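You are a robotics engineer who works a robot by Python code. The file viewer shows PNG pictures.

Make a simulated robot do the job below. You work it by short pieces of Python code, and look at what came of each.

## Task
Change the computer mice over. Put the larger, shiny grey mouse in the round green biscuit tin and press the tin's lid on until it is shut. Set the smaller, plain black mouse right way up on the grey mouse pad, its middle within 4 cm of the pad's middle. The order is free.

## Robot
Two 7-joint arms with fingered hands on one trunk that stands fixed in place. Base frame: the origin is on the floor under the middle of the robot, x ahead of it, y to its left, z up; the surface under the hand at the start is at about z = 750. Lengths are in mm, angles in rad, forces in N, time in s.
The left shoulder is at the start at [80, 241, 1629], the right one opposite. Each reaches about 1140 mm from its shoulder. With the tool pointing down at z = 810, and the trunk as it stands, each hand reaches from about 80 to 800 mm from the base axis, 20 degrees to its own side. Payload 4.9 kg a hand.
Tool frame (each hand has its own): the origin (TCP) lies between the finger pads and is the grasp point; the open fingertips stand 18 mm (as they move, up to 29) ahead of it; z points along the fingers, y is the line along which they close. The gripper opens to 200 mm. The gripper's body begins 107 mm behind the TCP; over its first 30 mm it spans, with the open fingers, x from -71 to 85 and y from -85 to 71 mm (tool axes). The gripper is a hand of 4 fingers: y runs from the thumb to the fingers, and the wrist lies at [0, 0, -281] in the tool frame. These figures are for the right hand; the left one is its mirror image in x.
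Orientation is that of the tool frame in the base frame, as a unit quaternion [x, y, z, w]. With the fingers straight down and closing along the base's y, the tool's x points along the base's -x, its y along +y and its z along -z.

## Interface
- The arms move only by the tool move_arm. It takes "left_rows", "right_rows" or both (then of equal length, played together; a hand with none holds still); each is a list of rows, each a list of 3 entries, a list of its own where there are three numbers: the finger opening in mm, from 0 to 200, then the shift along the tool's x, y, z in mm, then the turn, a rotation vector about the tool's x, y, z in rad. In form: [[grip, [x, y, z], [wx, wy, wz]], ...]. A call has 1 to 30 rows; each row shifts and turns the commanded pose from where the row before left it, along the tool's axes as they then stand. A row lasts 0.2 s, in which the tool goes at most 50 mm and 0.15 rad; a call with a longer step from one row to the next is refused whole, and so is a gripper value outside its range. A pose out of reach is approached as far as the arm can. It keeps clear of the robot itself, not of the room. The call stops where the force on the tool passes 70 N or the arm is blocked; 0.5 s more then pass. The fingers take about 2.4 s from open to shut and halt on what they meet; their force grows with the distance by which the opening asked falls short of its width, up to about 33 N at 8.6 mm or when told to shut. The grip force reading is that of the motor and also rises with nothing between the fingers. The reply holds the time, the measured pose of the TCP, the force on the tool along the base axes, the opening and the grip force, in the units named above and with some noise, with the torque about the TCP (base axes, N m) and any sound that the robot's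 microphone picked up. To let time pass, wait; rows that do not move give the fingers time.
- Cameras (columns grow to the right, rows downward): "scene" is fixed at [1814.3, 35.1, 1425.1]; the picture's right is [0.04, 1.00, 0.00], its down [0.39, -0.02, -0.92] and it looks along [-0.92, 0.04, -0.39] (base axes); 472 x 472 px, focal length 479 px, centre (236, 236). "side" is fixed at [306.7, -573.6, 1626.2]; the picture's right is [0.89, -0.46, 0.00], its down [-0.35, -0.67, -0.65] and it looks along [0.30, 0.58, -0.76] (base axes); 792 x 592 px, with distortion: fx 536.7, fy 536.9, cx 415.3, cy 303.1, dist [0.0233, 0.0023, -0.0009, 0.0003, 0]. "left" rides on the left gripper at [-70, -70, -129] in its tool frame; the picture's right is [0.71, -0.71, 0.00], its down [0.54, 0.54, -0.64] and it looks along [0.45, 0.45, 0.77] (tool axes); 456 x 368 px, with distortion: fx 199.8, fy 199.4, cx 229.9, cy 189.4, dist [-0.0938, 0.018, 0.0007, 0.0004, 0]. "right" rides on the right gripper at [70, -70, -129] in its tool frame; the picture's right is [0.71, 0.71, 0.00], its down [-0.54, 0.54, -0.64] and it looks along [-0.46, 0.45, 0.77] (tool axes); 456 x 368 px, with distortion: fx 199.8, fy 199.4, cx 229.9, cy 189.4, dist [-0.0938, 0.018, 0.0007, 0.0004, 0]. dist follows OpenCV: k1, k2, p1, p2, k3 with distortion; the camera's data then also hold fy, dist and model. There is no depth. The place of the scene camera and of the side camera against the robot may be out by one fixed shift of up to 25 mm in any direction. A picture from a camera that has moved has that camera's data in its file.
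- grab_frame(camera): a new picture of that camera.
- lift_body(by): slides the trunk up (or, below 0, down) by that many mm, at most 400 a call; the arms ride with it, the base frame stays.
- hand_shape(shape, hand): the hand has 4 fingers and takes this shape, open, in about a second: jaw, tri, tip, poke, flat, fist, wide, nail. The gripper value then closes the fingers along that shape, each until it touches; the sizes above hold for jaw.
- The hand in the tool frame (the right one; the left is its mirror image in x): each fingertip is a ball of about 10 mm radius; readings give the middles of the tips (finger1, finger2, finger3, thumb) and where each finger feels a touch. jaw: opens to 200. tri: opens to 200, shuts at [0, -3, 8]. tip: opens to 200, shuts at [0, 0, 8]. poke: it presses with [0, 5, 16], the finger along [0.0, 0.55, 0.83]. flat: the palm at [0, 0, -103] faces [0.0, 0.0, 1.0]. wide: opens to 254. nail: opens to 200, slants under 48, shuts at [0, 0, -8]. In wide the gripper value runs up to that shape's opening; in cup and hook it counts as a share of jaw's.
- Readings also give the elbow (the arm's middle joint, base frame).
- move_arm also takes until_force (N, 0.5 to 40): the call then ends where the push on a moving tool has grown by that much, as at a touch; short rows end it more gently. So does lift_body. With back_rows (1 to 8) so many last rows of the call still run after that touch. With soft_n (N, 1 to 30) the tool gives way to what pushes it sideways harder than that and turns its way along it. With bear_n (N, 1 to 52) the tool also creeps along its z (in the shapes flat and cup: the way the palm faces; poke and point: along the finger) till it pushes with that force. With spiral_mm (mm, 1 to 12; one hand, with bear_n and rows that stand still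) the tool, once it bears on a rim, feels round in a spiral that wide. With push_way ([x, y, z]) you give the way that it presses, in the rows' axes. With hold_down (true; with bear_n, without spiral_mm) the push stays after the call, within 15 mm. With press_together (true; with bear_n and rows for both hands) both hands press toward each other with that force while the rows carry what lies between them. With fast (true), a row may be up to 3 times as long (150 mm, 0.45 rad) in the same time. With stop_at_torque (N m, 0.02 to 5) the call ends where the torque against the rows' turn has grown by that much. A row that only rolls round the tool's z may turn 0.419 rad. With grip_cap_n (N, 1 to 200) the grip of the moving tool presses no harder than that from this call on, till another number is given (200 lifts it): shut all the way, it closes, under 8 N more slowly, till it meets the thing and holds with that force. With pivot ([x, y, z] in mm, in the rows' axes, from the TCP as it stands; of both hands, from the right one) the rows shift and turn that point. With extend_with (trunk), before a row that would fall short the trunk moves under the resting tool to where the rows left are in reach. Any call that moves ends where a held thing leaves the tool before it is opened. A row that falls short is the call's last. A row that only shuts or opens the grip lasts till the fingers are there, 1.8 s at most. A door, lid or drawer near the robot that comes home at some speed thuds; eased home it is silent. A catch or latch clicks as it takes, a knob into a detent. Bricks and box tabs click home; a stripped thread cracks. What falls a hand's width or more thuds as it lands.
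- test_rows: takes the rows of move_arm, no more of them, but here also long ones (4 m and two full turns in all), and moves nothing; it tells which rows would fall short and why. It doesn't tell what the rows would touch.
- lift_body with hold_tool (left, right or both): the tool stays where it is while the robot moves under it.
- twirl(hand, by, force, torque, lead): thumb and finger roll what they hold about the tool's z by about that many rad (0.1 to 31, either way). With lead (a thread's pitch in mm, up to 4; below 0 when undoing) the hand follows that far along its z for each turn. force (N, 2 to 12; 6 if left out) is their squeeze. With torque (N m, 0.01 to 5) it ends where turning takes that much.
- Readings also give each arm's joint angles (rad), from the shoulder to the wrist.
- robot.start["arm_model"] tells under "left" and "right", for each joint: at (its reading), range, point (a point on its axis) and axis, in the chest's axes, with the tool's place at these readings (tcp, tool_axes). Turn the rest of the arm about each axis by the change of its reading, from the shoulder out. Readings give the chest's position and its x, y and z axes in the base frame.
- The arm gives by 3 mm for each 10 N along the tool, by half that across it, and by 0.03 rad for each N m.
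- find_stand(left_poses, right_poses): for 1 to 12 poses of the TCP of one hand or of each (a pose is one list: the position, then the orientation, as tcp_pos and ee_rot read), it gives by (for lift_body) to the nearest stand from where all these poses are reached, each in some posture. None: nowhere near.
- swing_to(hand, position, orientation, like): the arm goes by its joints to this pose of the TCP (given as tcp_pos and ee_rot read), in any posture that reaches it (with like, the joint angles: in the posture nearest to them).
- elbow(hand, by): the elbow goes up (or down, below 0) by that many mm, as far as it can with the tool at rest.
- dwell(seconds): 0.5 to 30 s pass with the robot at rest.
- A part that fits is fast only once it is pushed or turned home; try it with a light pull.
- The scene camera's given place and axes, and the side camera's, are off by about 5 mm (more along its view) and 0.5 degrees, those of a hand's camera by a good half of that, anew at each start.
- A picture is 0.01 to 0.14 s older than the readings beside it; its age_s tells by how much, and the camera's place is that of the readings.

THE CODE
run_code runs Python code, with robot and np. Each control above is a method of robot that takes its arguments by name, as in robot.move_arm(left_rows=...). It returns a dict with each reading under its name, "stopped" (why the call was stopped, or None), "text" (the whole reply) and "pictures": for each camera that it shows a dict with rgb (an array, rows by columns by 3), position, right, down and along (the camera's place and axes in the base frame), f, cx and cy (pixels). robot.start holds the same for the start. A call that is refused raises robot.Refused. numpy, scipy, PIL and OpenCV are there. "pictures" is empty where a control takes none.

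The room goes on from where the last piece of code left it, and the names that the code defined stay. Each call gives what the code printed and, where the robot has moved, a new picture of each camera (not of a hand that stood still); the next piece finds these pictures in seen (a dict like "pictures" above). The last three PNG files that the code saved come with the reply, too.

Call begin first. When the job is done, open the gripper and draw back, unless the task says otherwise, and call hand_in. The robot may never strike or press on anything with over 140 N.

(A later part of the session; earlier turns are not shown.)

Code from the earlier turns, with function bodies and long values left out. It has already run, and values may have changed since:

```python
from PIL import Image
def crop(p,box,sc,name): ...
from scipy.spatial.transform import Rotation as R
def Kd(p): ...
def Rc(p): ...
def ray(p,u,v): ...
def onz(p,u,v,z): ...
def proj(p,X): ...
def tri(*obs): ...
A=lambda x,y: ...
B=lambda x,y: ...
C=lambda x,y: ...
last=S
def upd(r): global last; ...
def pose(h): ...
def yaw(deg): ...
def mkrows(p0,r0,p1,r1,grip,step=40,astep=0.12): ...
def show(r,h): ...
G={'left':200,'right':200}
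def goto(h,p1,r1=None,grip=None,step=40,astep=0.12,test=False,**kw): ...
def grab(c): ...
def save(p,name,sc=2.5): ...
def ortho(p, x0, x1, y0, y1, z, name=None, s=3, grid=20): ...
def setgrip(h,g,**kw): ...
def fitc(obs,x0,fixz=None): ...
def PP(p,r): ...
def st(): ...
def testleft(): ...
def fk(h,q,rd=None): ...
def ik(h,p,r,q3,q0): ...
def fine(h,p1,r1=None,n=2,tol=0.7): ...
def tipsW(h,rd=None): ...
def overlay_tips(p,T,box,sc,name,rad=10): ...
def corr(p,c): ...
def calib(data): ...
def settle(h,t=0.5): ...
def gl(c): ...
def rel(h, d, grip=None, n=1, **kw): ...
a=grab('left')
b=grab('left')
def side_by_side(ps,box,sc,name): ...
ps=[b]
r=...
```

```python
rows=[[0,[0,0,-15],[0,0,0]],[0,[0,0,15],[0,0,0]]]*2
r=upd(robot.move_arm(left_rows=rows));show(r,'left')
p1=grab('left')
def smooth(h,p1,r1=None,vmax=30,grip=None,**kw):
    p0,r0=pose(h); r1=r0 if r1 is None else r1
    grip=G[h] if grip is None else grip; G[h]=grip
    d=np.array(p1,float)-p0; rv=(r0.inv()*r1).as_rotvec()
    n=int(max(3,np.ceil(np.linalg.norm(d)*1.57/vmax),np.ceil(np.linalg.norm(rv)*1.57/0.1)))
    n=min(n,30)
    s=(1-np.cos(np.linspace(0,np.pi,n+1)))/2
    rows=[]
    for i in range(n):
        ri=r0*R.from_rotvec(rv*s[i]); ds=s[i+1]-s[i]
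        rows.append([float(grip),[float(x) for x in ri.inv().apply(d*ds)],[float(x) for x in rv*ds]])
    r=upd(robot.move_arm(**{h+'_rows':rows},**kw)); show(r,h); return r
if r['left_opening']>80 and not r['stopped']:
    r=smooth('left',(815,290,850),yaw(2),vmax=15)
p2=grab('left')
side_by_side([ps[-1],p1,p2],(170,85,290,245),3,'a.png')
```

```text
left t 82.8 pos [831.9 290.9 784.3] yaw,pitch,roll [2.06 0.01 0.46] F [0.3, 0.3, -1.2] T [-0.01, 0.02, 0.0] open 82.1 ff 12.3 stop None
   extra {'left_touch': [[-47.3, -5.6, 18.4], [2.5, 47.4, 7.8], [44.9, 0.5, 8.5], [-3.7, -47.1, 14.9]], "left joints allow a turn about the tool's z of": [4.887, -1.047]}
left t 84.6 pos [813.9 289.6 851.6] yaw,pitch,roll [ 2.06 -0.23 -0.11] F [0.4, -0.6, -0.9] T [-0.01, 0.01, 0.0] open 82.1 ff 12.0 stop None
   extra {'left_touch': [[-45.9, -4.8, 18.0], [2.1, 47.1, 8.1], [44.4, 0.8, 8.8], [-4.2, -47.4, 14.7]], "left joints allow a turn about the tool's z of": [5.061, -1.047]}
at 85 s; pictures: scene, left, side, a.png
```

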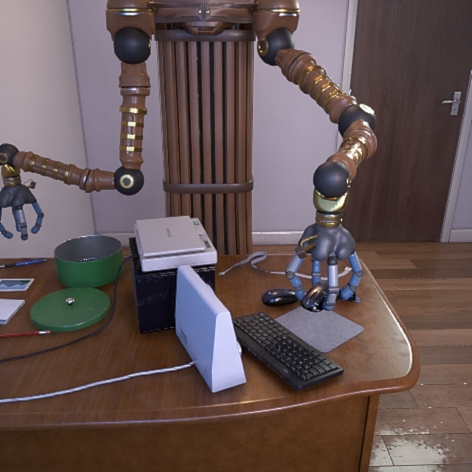

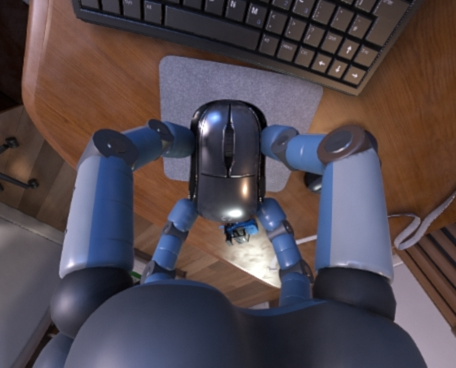

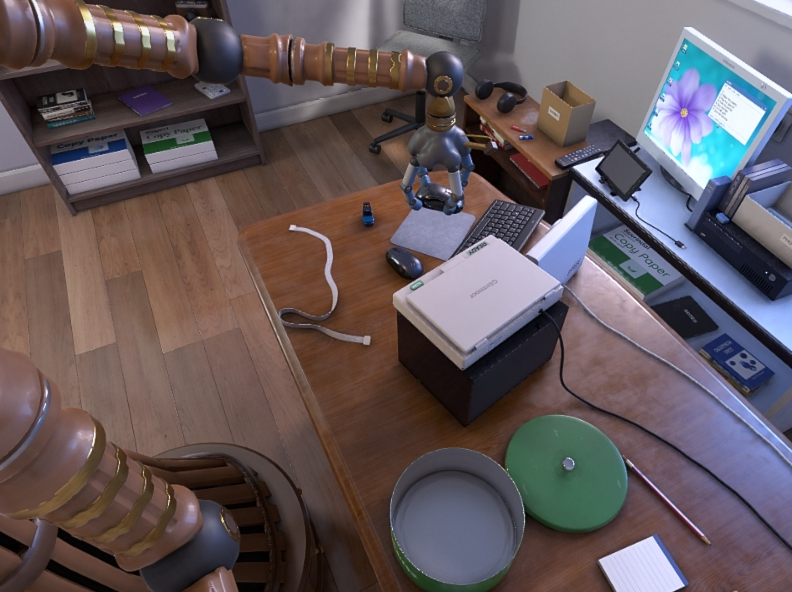

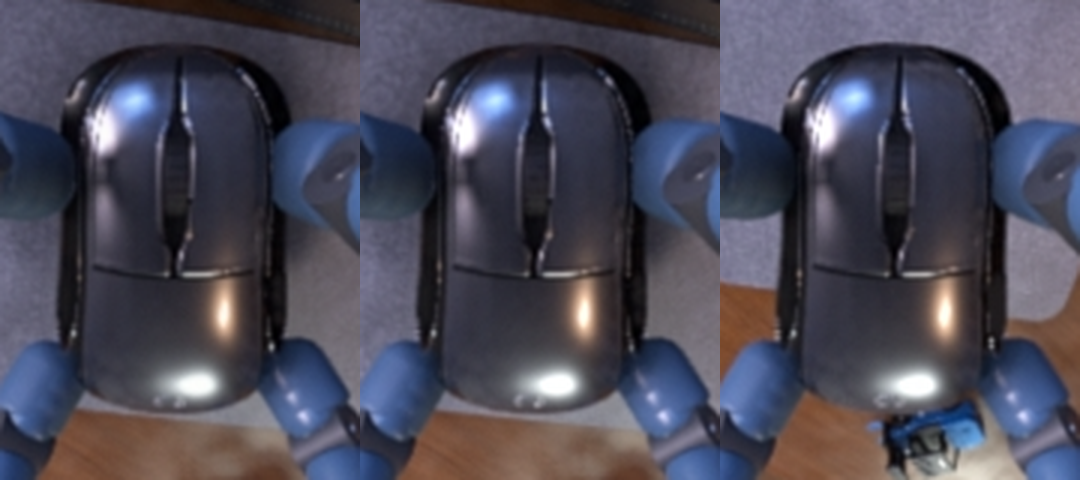

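```python
p0,r0=pose('left')
W1=np.array((680,230,1015.));W2=np.array((498.5,-351,1015.))
rows=mkrows(p0,r0,W1,yaw(-5),0,step=60)+mkrows(W1,yaw(-5),W2,yaw(-45),0,step=60)+mkrows(W2,yaw(-45),(498.5,-351,770),yaw(-45),0,step=50)
t=robot.test_rows(left_rows=rows)['text'];print(t)
if t.startswith('every'):
    r=smooth('left',W1,yaw(-5),vmax=25);st()
    if r['left_opening']>80 and not r['stopped']:
        r=smooth('left',W2,yaw(-45),vmax=35);st()
LT1=gl('left')
ortho(LT1,380,620,-470,-230,833,'a.png',s=4,grid=20)
```

```text
every row is in reach
left fingertips at the last pose, as now bent (base frame): [[530.0, -383.0, 763.0], [535.0, -314.0, 764.0], [460.0, -313.0, 763.0], [462.0, -383.0, 763.0]]
left t 87.8 pos [ 681.3  229.8 1015.5] yaw,pitch,roll [-5.16  0.01 -0.11] F [0.0, -0.1, -0.3] T [0.02, -0.02, 0.01] open 82.1 ff 11.9 stop None
   extra {'left_touch': [[-47.3, -4.7, 17.3], [0.4, 46.3, 9.3], [43.8, 1.9, 8.2], [-4.1, -46.6, 15.5]], "left joints allow a turn about the tool's z of": [5.411, -0.698]}
  left elbow [389.2, 524.2, 1233.7] q [0.838, 1.203, -1.442, 1.789, 1.234, -1.763, 2.372]
  right elbow [165.0, -277.1, 947.6] q [-0.075, 0.188, 1.593, 1.904, -0.206, -1.894, -2.11]
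left t 94.5 pos [ 497.9 -348.4 1014. ] yaw,pitch,roll [-45.03   0.3   -0.12] F [0.3, 0.4, -0.2] T [0.01, 0.07, -0.02] open 83.0 ff 11.8 stop None
   extra {'left_touch': [[-47.2, -5.0, 18.5], [1.9, 47.2, 7.9], [43.6, 0.5, 7.6], [-3.3, -46.3, 14.3]], "left joints allow a turn about the tool's z of": [5.411, -0.698]}
  left elbow [475.9, 72.2, 1267.4] q [-0.312, 1.279, -1.389, 1.354, 1.246, -1.672, 2.407]
  right elbow [168.7, -275.7, 947.9] q [-0.086, 0.187, 1.6, 1.909, -0.204, -1.897, -2.107]
at 95 s; pictures: scene, left, side, a.png
```

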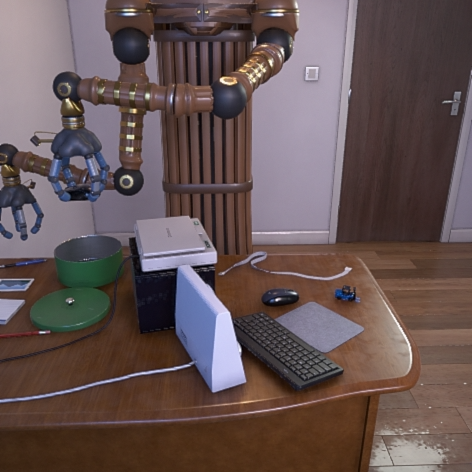

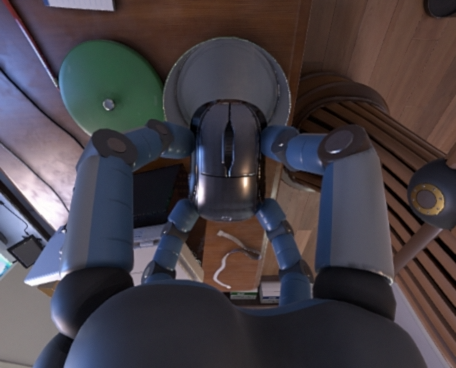

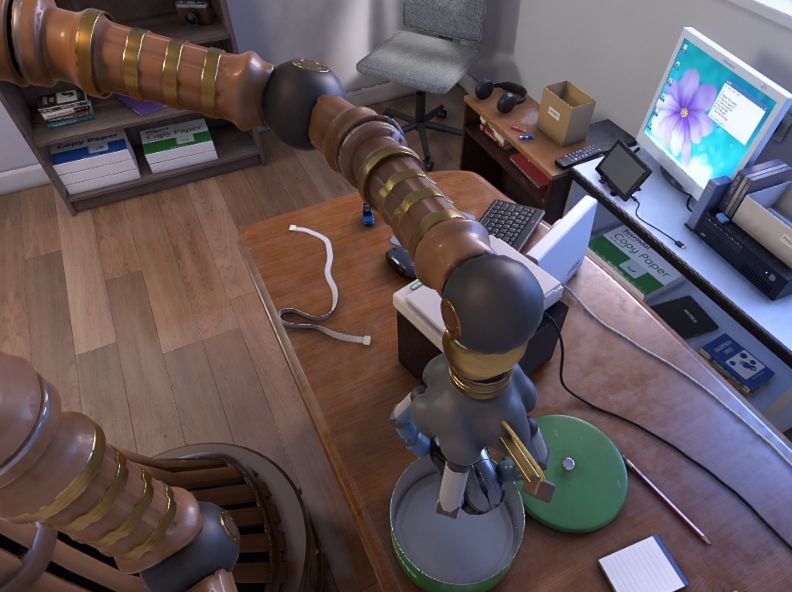

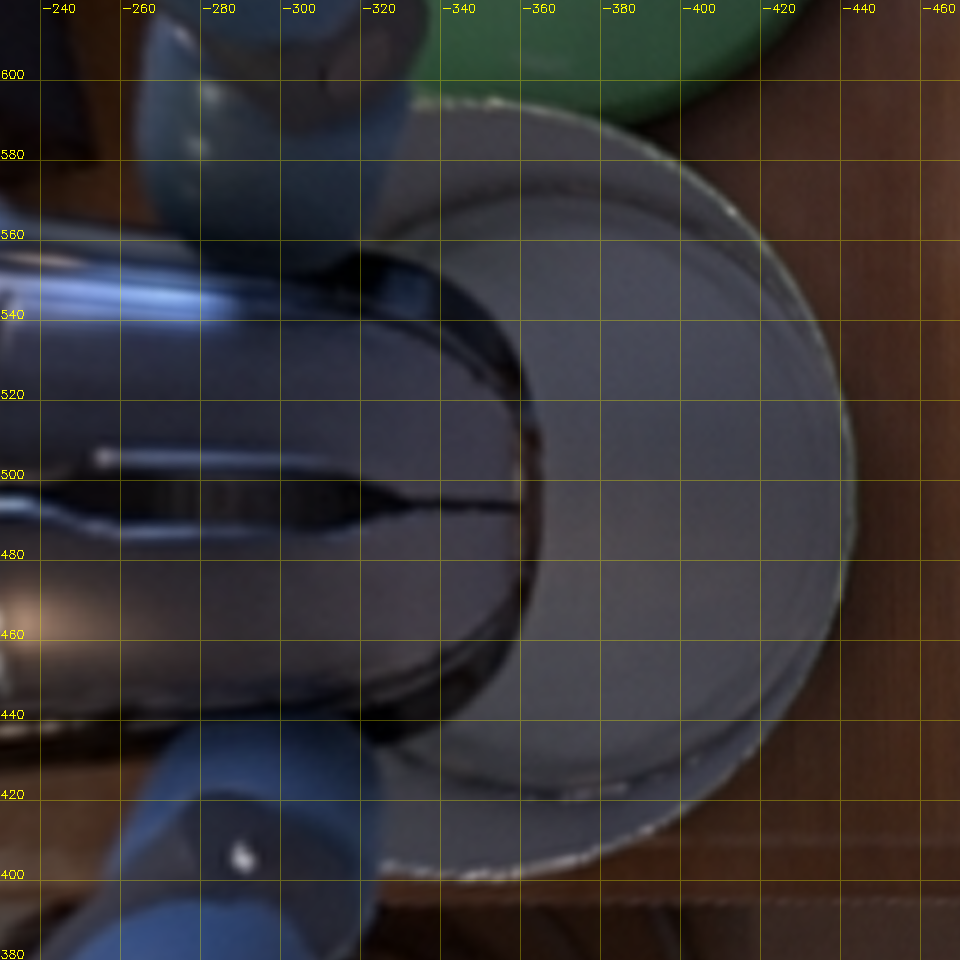

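```python
r=smooth('left',(497.6,-348,865),yaw(-45),vmax=20); settle('left');st()
LT2=gl('left')
ortho(LT2,380,620,-470,-230,833,'a.png',s=4,grid=20)
save(LT2,'b.png')
```

```text
left t 97.4 pos [ 499.  -349.2  866.4] yaw,pitch,roll [-44.92   0.02   0.26] F [0.5, 0.0, -1.8] T [0.01, -0.01, -0.01] open 83.0 ff 12.2 stop None
   extra {'left_touch': [[-47.2, -5.6, 17.5], [1.8, 46.1, 9.1], [43.8, 1.2, 8.1], [-3.8, -45.6, 15.4]], "left joints allow a turn about the tool's z of": [5.411, -0.698]}
left t 97.9 pos [ 499.  -349.2  865.9] yaw,pitch,roll [-44.92   0.02   0.26] F [-0.6, -0.2, -0.3] T [0.03, 0.0, 0.01] open 83.0 ff 12.0 stop None
   extra {'left_mean force': [0.05, -0.02, -1.18], 'left_touch': [[-46.1, -4.7, 17.4], [2.1, 46.5, 9.0], [43.5, 0.9, 7.9], [-4.0, -46.4, 15.0]], 'right_mean force': [0.12, -0.45, -0.03]}
  left elbow [445.3, 61.8, 1201.0] q [-0.349, 1.136, -1.492, 1.197, 1.134, -1.484, 2.334]
  right elbow [168.7, -275.7, 947.9] q [-0.086, 0.187, 1.6, 1.911, -0.204, -1.899, -2.107]
at 98 s; pictures: scene, left, side, a.png, b.png
```

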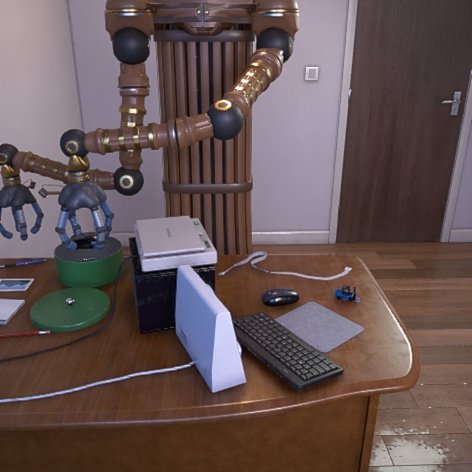

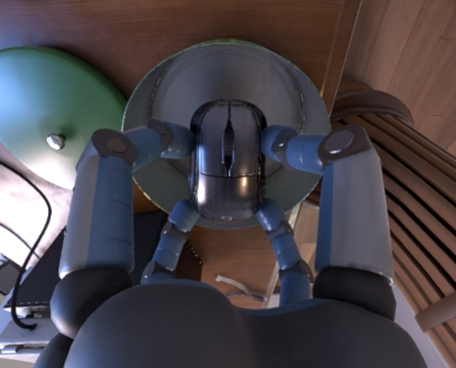

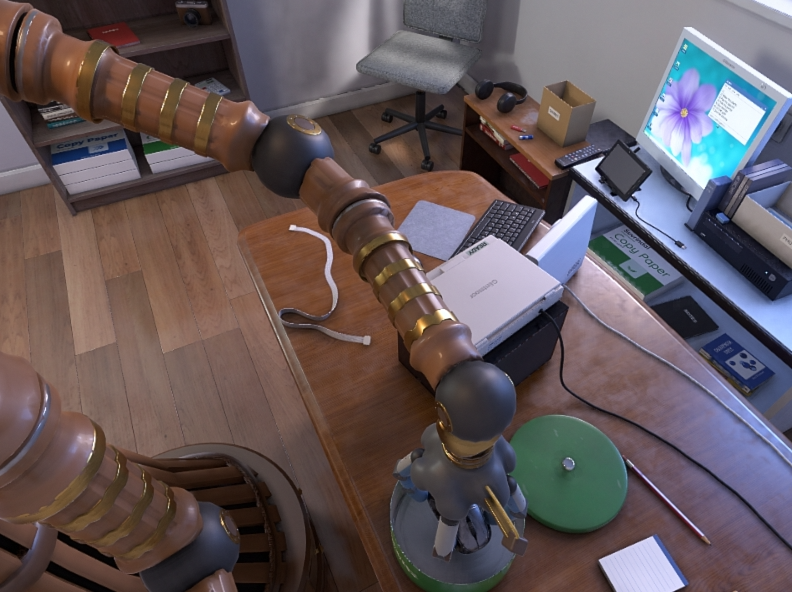

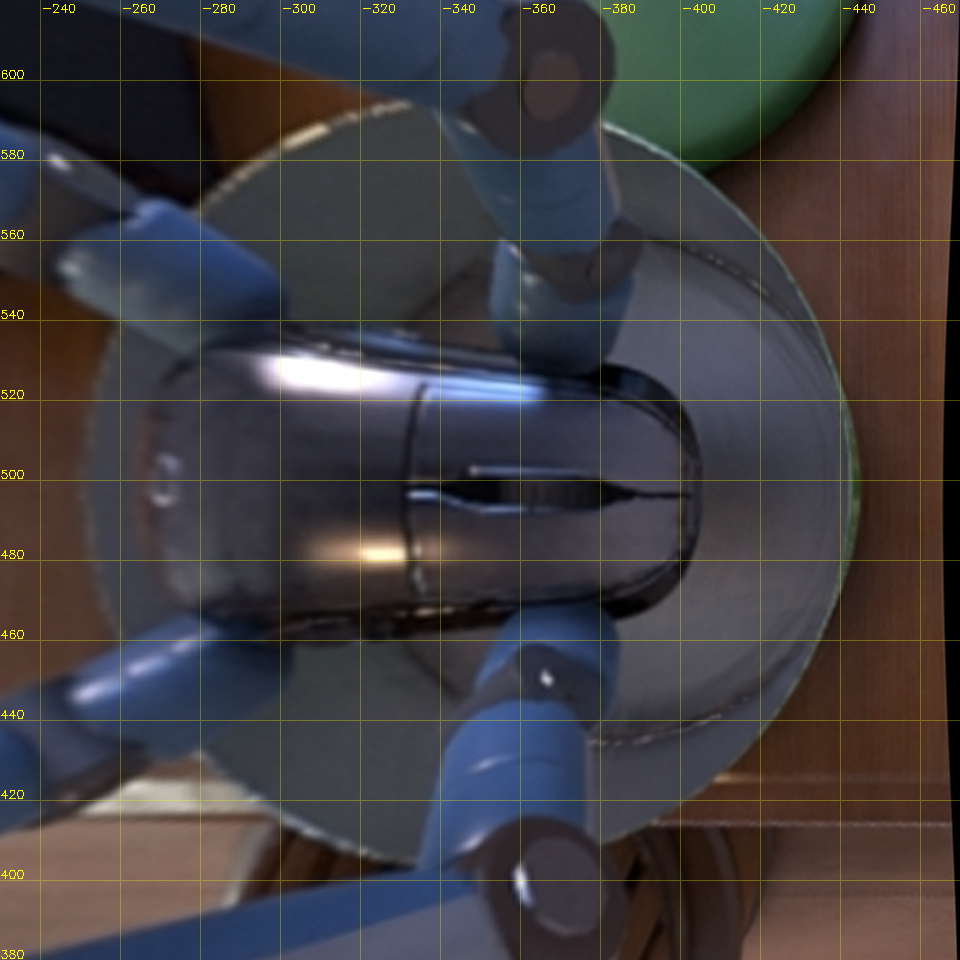

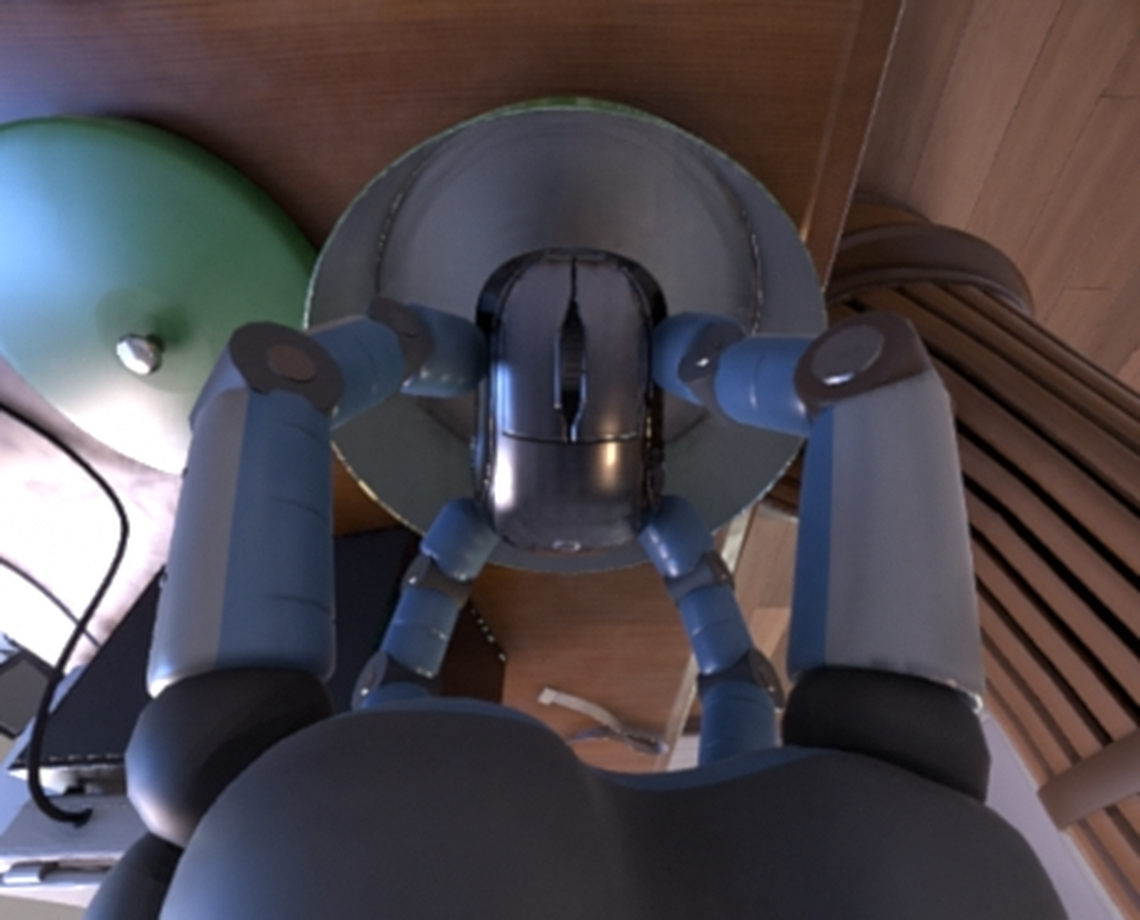

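```python
r=goto('left',(498.8,-345,850),yaw(-45),step=10)
r=goto('left',(498.8,-345,795),yaw(-45),step=8,until_force=2.5)
LT3=gl('left'); ortho(LT3,380,620,-470,-230,829,'a.png',s=4,grid=20)
crop(grab('side'),(370,430,560,592),5,'b.png')
```

```text
left t 98.7 pos [ 498.3 -343.6  849.7] yaw,pitch,roll [-44.92  -0.04   0.11] F [-0.4, 1.0, -1.8] T [0.0, 0.01, -0.01] open 83.0 ff 11.8 stop None
   extra {'left_touch': [[-47.1, -5.1, 18.3], [1.8, 46.0, 7.9], [44.3, 1.3, 8.4], [-3.8, -47.5, 14.1]], "left joints allow a turn about the tool's z of": [5.236, -0.698]}
left t 101.3 pos [ 499.5 -345.6  795.6] yaw,pitch,roll [-45.18  -0.32  -0.13] F [0.9, -0.9, -0.8] T [0.09, 0.1, -0.02] open 82.7 ff 12.1 stop None
   extra {'left_touch': [[-46.2, -3.4, 18.3], [1.3, 46.0, 9.8], [44.5, 1.0, 8.3], [-4.1, -47.9, 16.4]], "left joints allow a turn about the tool's z of": [5.236, -0.873]}
at 101 s; pictures: scene, left, side, a.png, b.png
```

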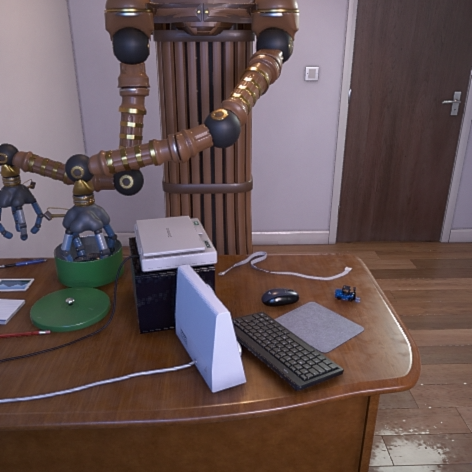

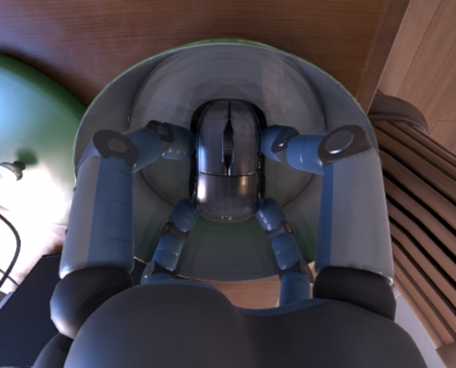

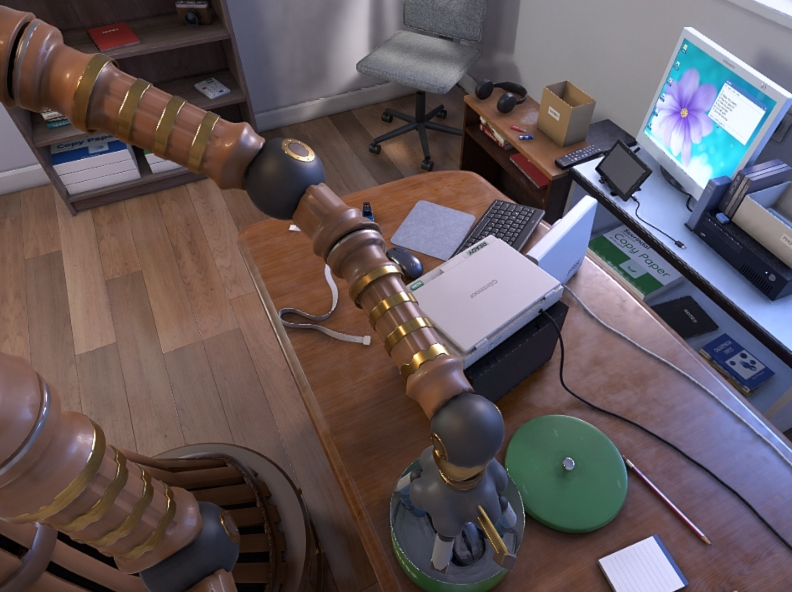

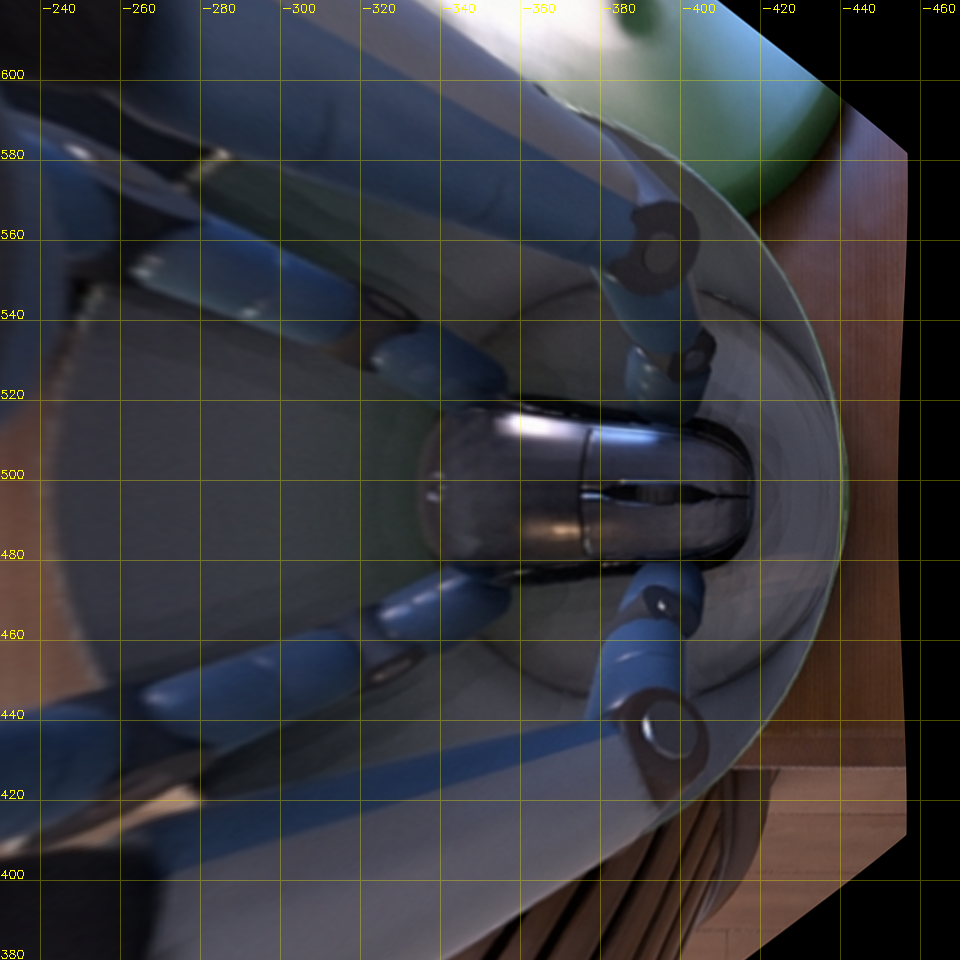

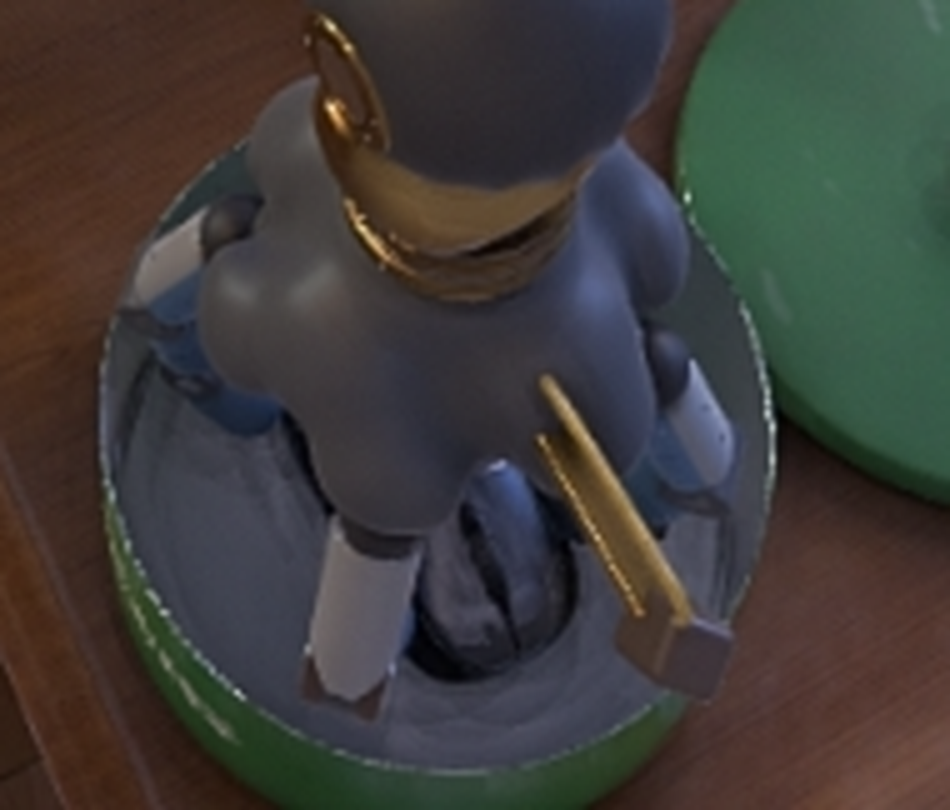

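```python
r=goto('left',(498.8,-343,790),yaw(-45),step=3,until_force=2.5)
r=goto('left',(498.8,-343,766),yaw(-45),step=1.5,until_force=2.0)
r=settle('left',1); print(r['left_fingertips'])
save(gl('left'),'a.png')
crop(grab('side'),(370,430,560,592),5,'b.png')
```

```text
left t 102.7 pos [ 497.4 -345.   790.3] yaw,pitch,roll [-45.03   0.21   0.09] F [-0.2, -1.8, 0.5] T [0.16, 0.09, 0.03] open 82.9 ff 12.1 stop stopped in row 3 (left hand): the force on the tool changed by as much as was asked; the commanded pose now lies on the row's line, as far along as the tool got
   extra {'left_touch': [[-46.4, -4.0, 18.2], [1.1, 45.9, 7.8], [44.3, 0.6, 7.9], [-3.8, -48.3, 16.0]], "left joints allow a turn about the tool's z of": [5.236, -0.873], 'stopped in row 3 (left hand)': "the force on the tool changed by as much as was asked; the commanded pose now lies on the row's line, as far along as the tool got"}
left t 103.8 pos [ 497.9 -344.7  790.4] yaw,pitch,roll [-45.03   0.15  -0.06] F [0.2, -2.1, -1.2] T [0.09, 0.02, 0.01] open 82.9 ff 11.7 stop stopped in row 3 (left hand): the force on the tool changed by as much as was asked; the commanded pose now lies on the row's line, as far along as the tool got
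   extra {'left_touch': [[-45.7, -4.7, 19.1], [0.1, 46.2, 8.9], [43.8, 1.4, 8.3], [-4.3, -48.1, 16.1]], "left joints allow a turn about the tool's z of": [5.236, -0.873], 'stopped in row 3 (left hand)': "the force on the tool changed by as much as was asked; the commanded pose now lies on the row's line, as far along as the tool got"}
left t 104.8 pos [ 497.9 -344.8  790.4] yaw,pitch,roll [-45.03   0.15  -0.06] F [-0.5, -2.5, -0.1] T [0.08, -0.02, 0.03] open 82.9 ff 12.2 stop None
   extra {'left_mean force': [-0.4, -1.17, -0.67], 'left_touch': [[-46.3, -5.6, 17.7], [1.1, 46.4, 9.1], [43.5, 1.5, 9.1], [-5.0, -48.4, 15.5]], 'right_mean force': [0.08, 0.0, 0.15]}
[[-48.0, 1.1, 6.9], [-1.6, 51.9, 7.5], [51.0, -1.3, 6.4], [-0.3, -49.8, 6.9]]
at 105 s; pictures: scene, left, side, a.png, b.png
```

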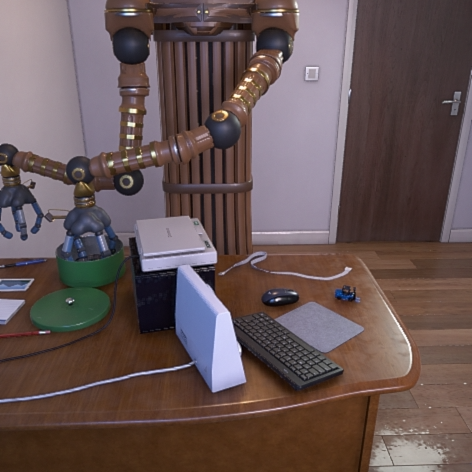

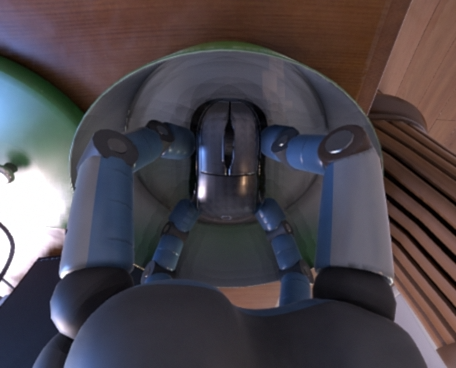

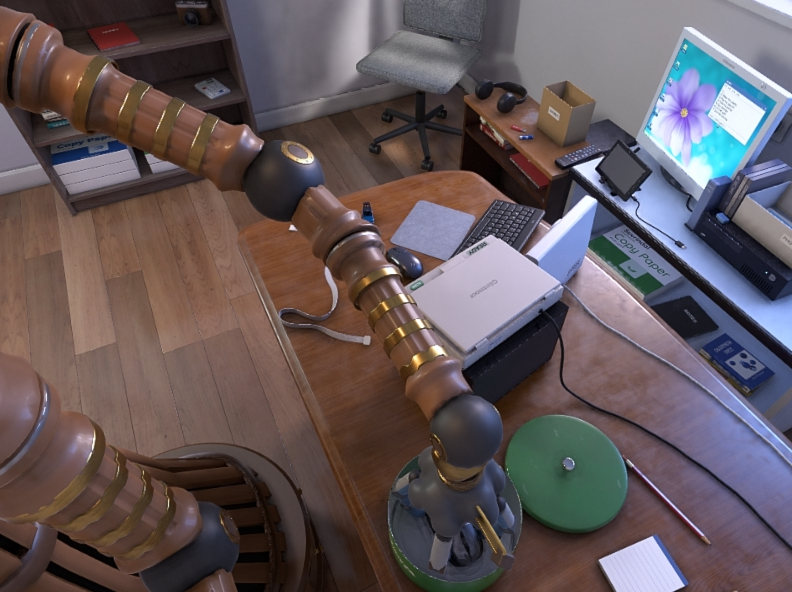

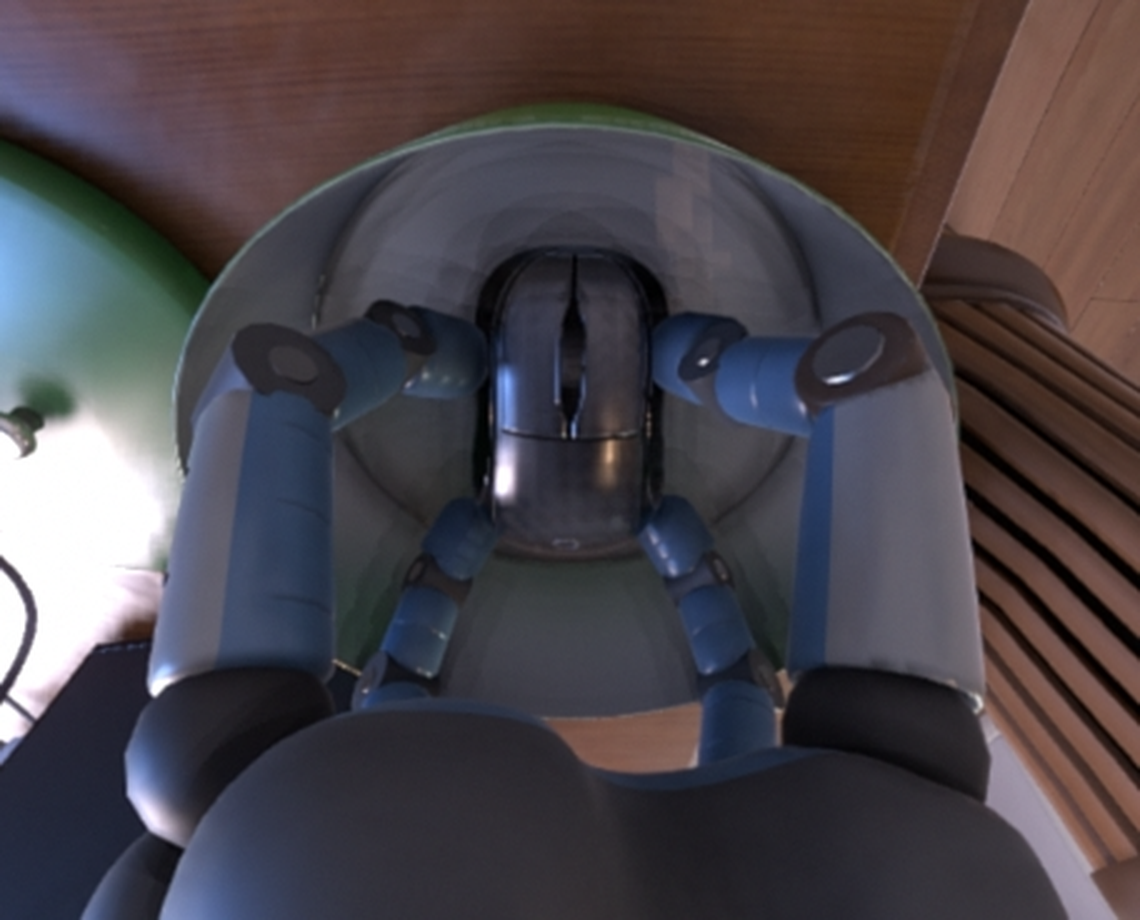

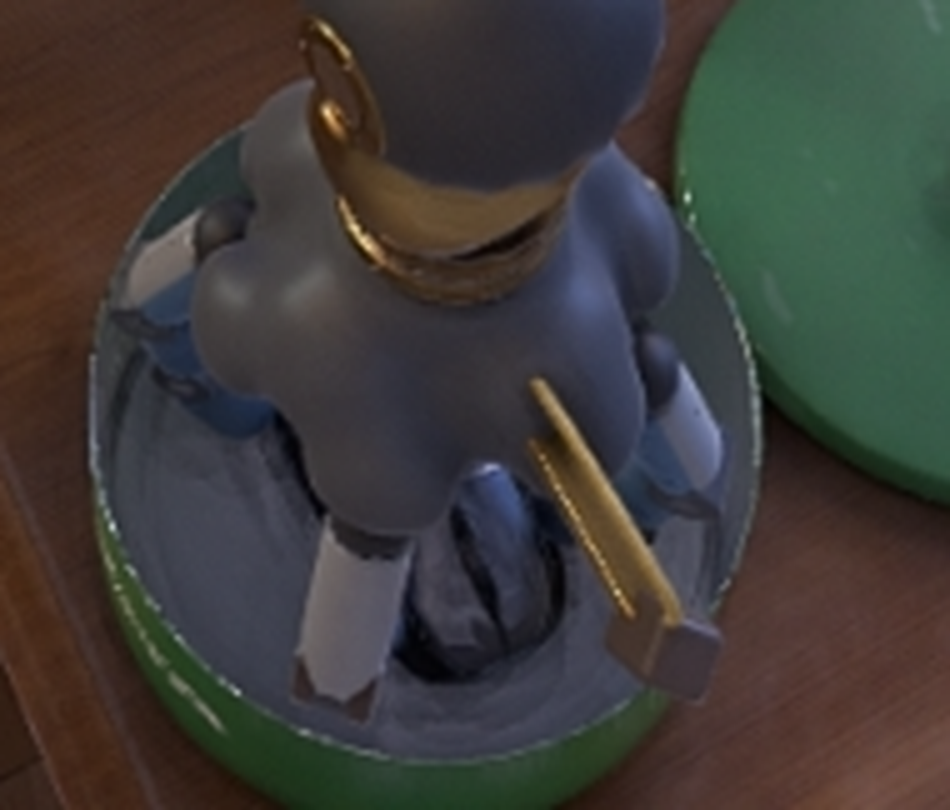

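```python
LT4=gl('left'); tp,tr=pose('left')
pts=[(x/2.5-.5,y/2.5-.5) for x,y in [(570,125),(440,140),(340,178),(260,235),(205,300),(177,390),(700,142),(800,185),(880,250),(930,315),(957,400),(340,663),(560,717),(630,715),(690,704)]]
for z in (826,829,832,835): print(z,fitc([(LT4,pts)],[498,-345,z,98],z))
for nm,(u,v),ax,val in [('thumb',(848,355),0,-12),('f1',(293,362),1,-12),('thumb2',(705,358),0,-11),('f1b',(400,322),1,-11)]:
    o,d=ray(LT4,u/2.5-.5,v/2.5-.5); o=tr.inv().apply(o-tp); d=tr.inv().apply(d)
    print(nm,o+d*(val-o[ax])/d[ax])
crop(LT4,(120,190,340,300),5.5,'a.png')
im=ortho(LT4,380,620,-470,-230,755,'b.png',s=4,grid=20)
```

```text
826 (array([ 496.32, -334.92,  810.21,  102.03]), np.float64(0.524697215835016))
829 (array([ 496.25, -338.35,  821.53,   98.75]), np.float64(0.5078076831798385))
832 (array([ 496.18, -341.77,  835.03,   95.47]), np.float64(0.4909181505232348))
835 (array([ 496.1 , -345.2 , -201.25,   92.18]), np.float64(0.4740286178679498))
thumb [-12.   -77.67 -58.98]
f1 [-73.07 -12.   -54.26]
thumb2 [-11.   -56.82 -29.3 ]
f1b [-62.72 -11.   -18.4 ]
at 105 s; pictures: a.png, b.png
```

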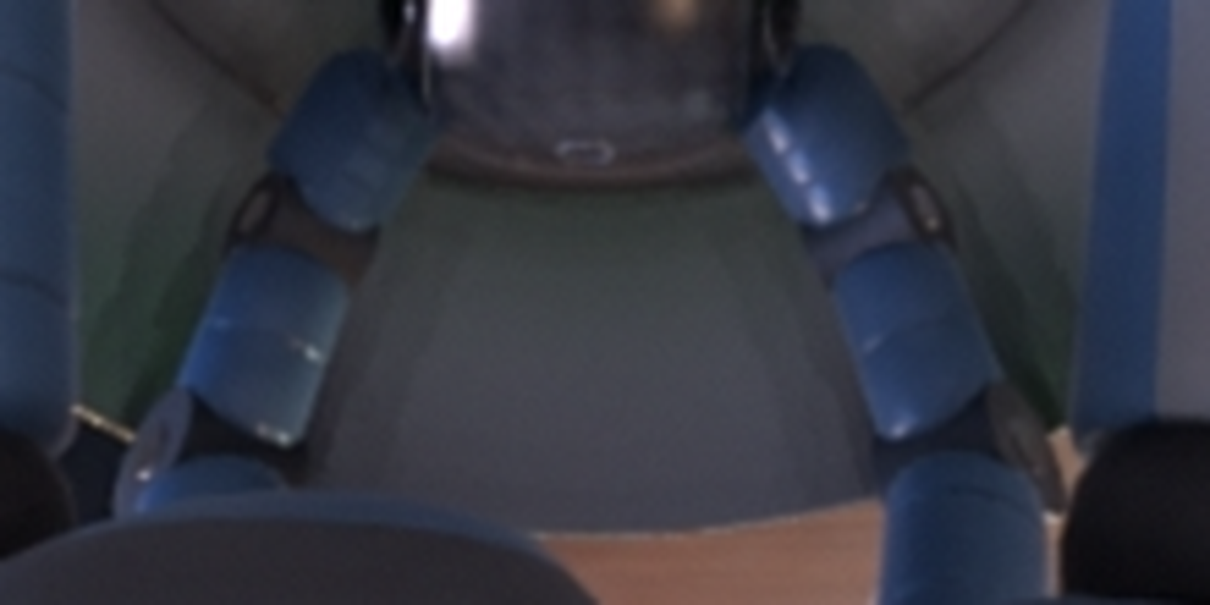

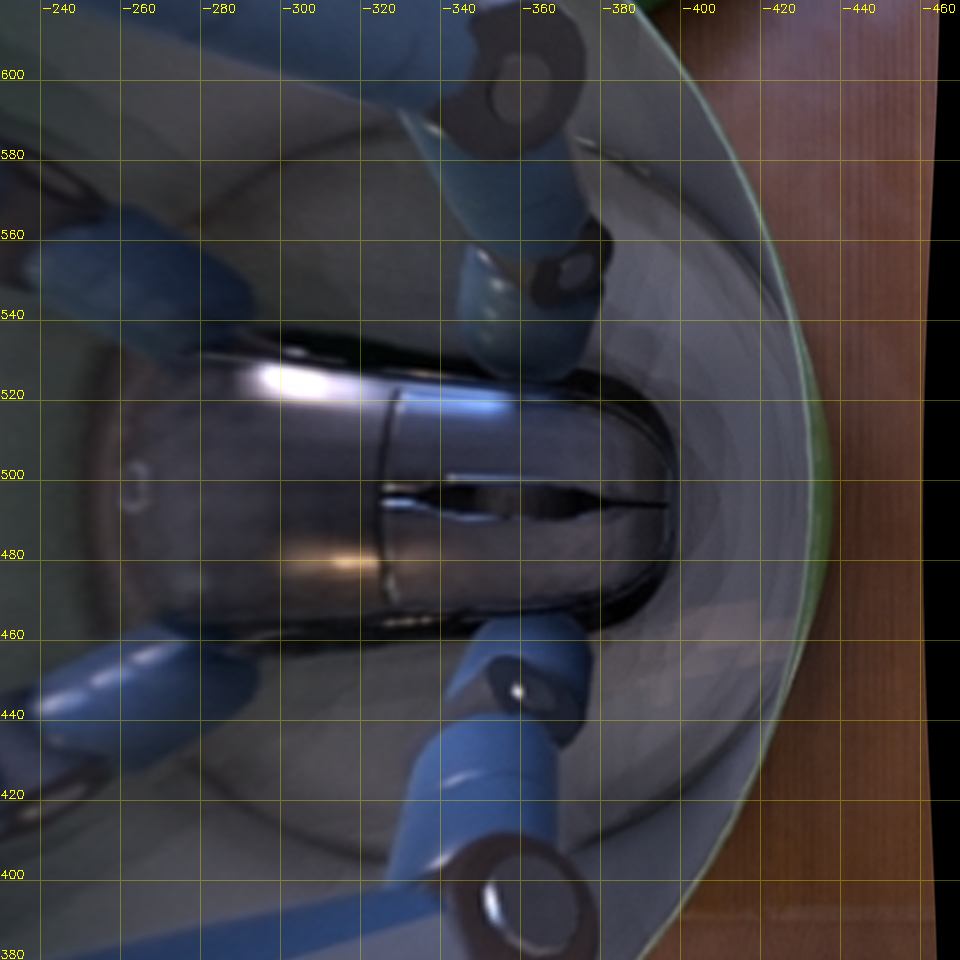

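```python
def mf(h,t=0.6):
    r=upd(robot.dwell(seconds=t)); return np.array(r[h+'_mean force'])
ims=[]
for i in range(5):
    r=rel('left',(0.4,-1.0,-3),n=2,until_force=4)
    f=mf('left'); print('   mean',f,last['left_tcp_pos'],last['left_fingertips'])
    if r['stopped'] or f[2]>1.0: break
save(gl('left'),'a.png')
crop(grab('side'),(370,430,560,592),5,'b.png')
```

```text
left t 105.9 pos [ 498.  -345.3  790.1] yaw,pitch,roll [-45.13  -0.15   0.06] F [-0.8, -1.8, -0.7] T [0.21, -0.05, -0.01] open 82.9 ff 12.2 stop stopped in row 2 (left hand): the force on the tool changed by as much as was asked; the commanded pose now lies on the row's line, as far along as the tool got
   extra {'left_touch': [[-46.6, -4.7, 17.6], [1.2, 46.3, 9.9], [43.6, 1.0, 7.6], [-4.3, -47.9, 15.8]], "left joints allow a turn about the tool's z of": [5.236, -0.873], 'stopped in row 2 (left hand)': "the force on the tool changed by as much as was asked; the commanded pose now lies on the row's line, as far along as the tool got"}
   mean [-0.35 -1.57  0.23] [498.0, -345.2, 790.1] [[-47.7, 0.2, 7.3], [-1.6, 51.9, 7.5], [51.0, -1.3, 6.4], [-0.3, -49.8, 6.9]]
at 106 s; pictures: scene, side, a.png, b.png
```

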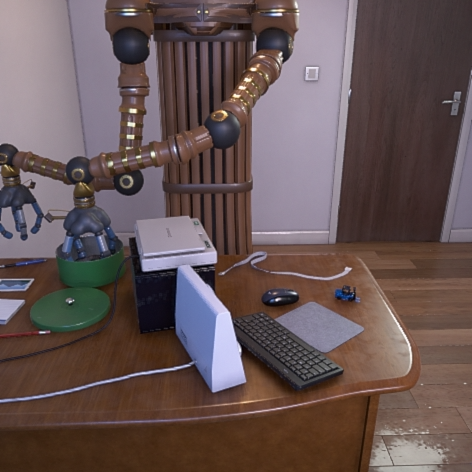

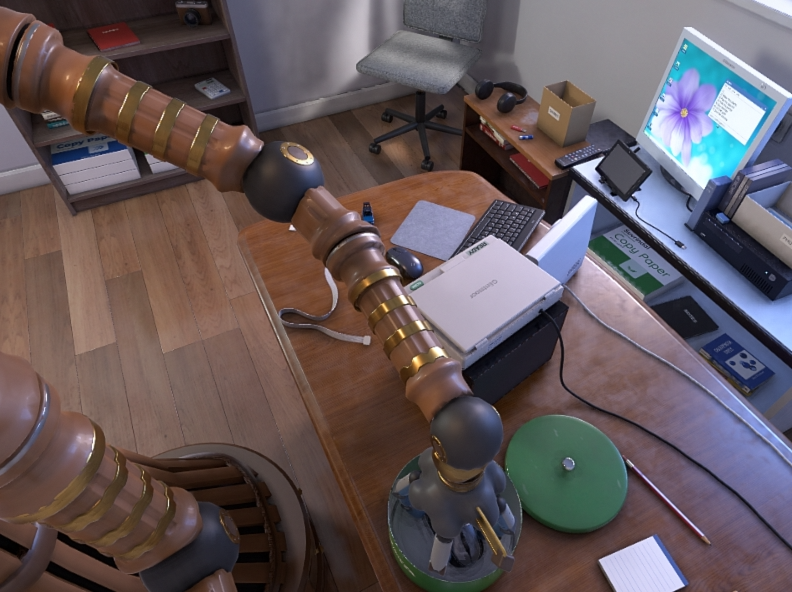

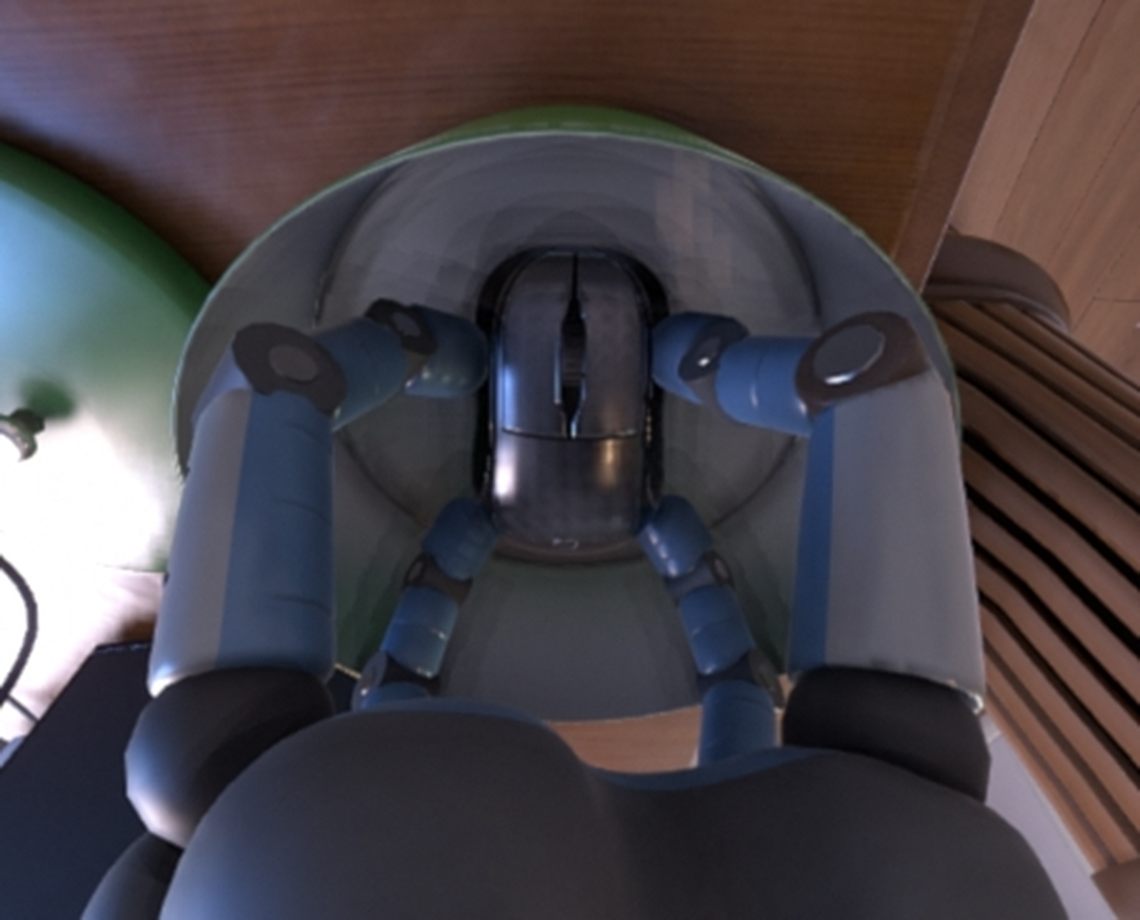

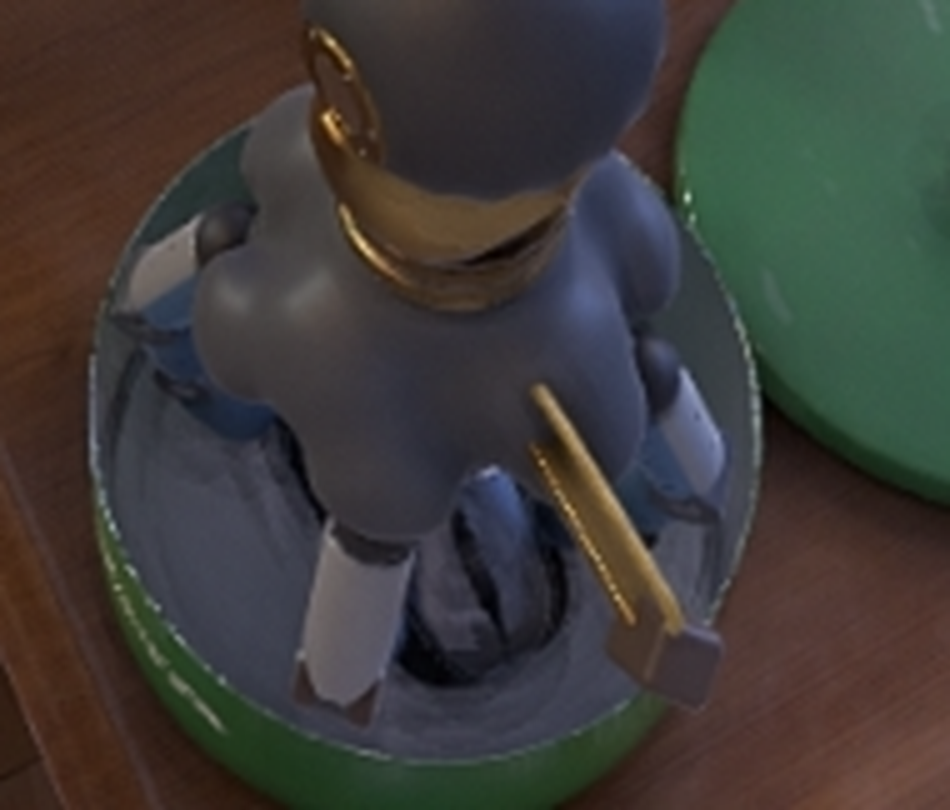

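```python
LT5=gl('left'); tp,tr=pose('left')
for nm,(u,v),ax,val in [('f3',(305.8,270.9),1,-12),('f2',(147.6,271.5),0,-12)]:
    o,d=ray(LT5,u-.5,v-.5); o=tr.inv().apply(o-tp); d=tr.inv().apply(d)
    print(nm,o+d*(val-o[ax])/d[ax])
def ft(h,n=4):
    F=[];T=[]
    for i in range(n):
        r=upd(robot.dwell(seconds=0.5));F.append(r[h+'_mean force']);T.append(r[h+'_torque'])
    return np.mean(F,0),np.mean(T,0)
r=rel('left',(0,-5,1),n=2); print(ft('left',2),last['left_tcp_pos'])
for i in range(4):
    r=rel('left',(0,0,-3),n=2,until_force=3)
    f,t=ft('left',2); print('   mean',f,t,last['left_tcp_pos'])
    if r['stopped'] or f[2]>0: break
save(gl('left'),'a.png')
crop(grab('side'),(370,430,560,592),5,'b.png')
```

```text
f3 [ 75.86 -12.   -53.65]
f2 [-12.    69.06 -56.24]
left t 107.1 pos [ 497.3 -348.3  790.9] yaw,pitch,roll [-45.03   0.09  -0.21] F [0.6, 1.2, 0.1] T [-0.03, 0.05, -0.03] open 82.9 ff 12.3 stop None
   extra {'left_touch': [[-46.7, -4.8, 18.4], [1.9, 45.8, 8.4], [43.7, 1.2, 8.4], [-5.0, -49.3, 16.5]], "left joints allow a turn about the tool's z of": [5.236, -0.873]}
(array([ 0.31,  0.44, -0.88]), array([-0.04,  0.04, -0.01])) [497.1, -348.4, 790.7]
left t 109.3 pos [ 498.6 -347.1  790.1] yaw,pitch,roll [-45.18   0.13  -0.32] F [0.3, 1.1, -0.6] T [-0.04, 0.07, -0.01] open 82.9 ff 11.9 stop stopped in row 2 (left hand): the force on the tool changed by as much as was asked; the commanded pose now lies on the row's line, as far along as the tool got
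   extra {'left_touch': [[-47.7, -5.2, 17.8], [1.1, 45.6, 8.5], [43.3, 1.1, 7.6], [-5.4, -49.0, 16.4]], "left joints allow a turn about the tool's z of": [5.236, -0.873], 'stopped in row 2 (left hand)': "the force on the tool changed by as much as was asked; the commanded pose now lies on the row's line, as far along as the tool got"}
   mean [ 0.23  0.91 -0.36] [-0.09  0.07 -0.03] [497.5, -349.3, 788.4]
at 110 s; pictures: scene, left, side, a.png, b.png
```

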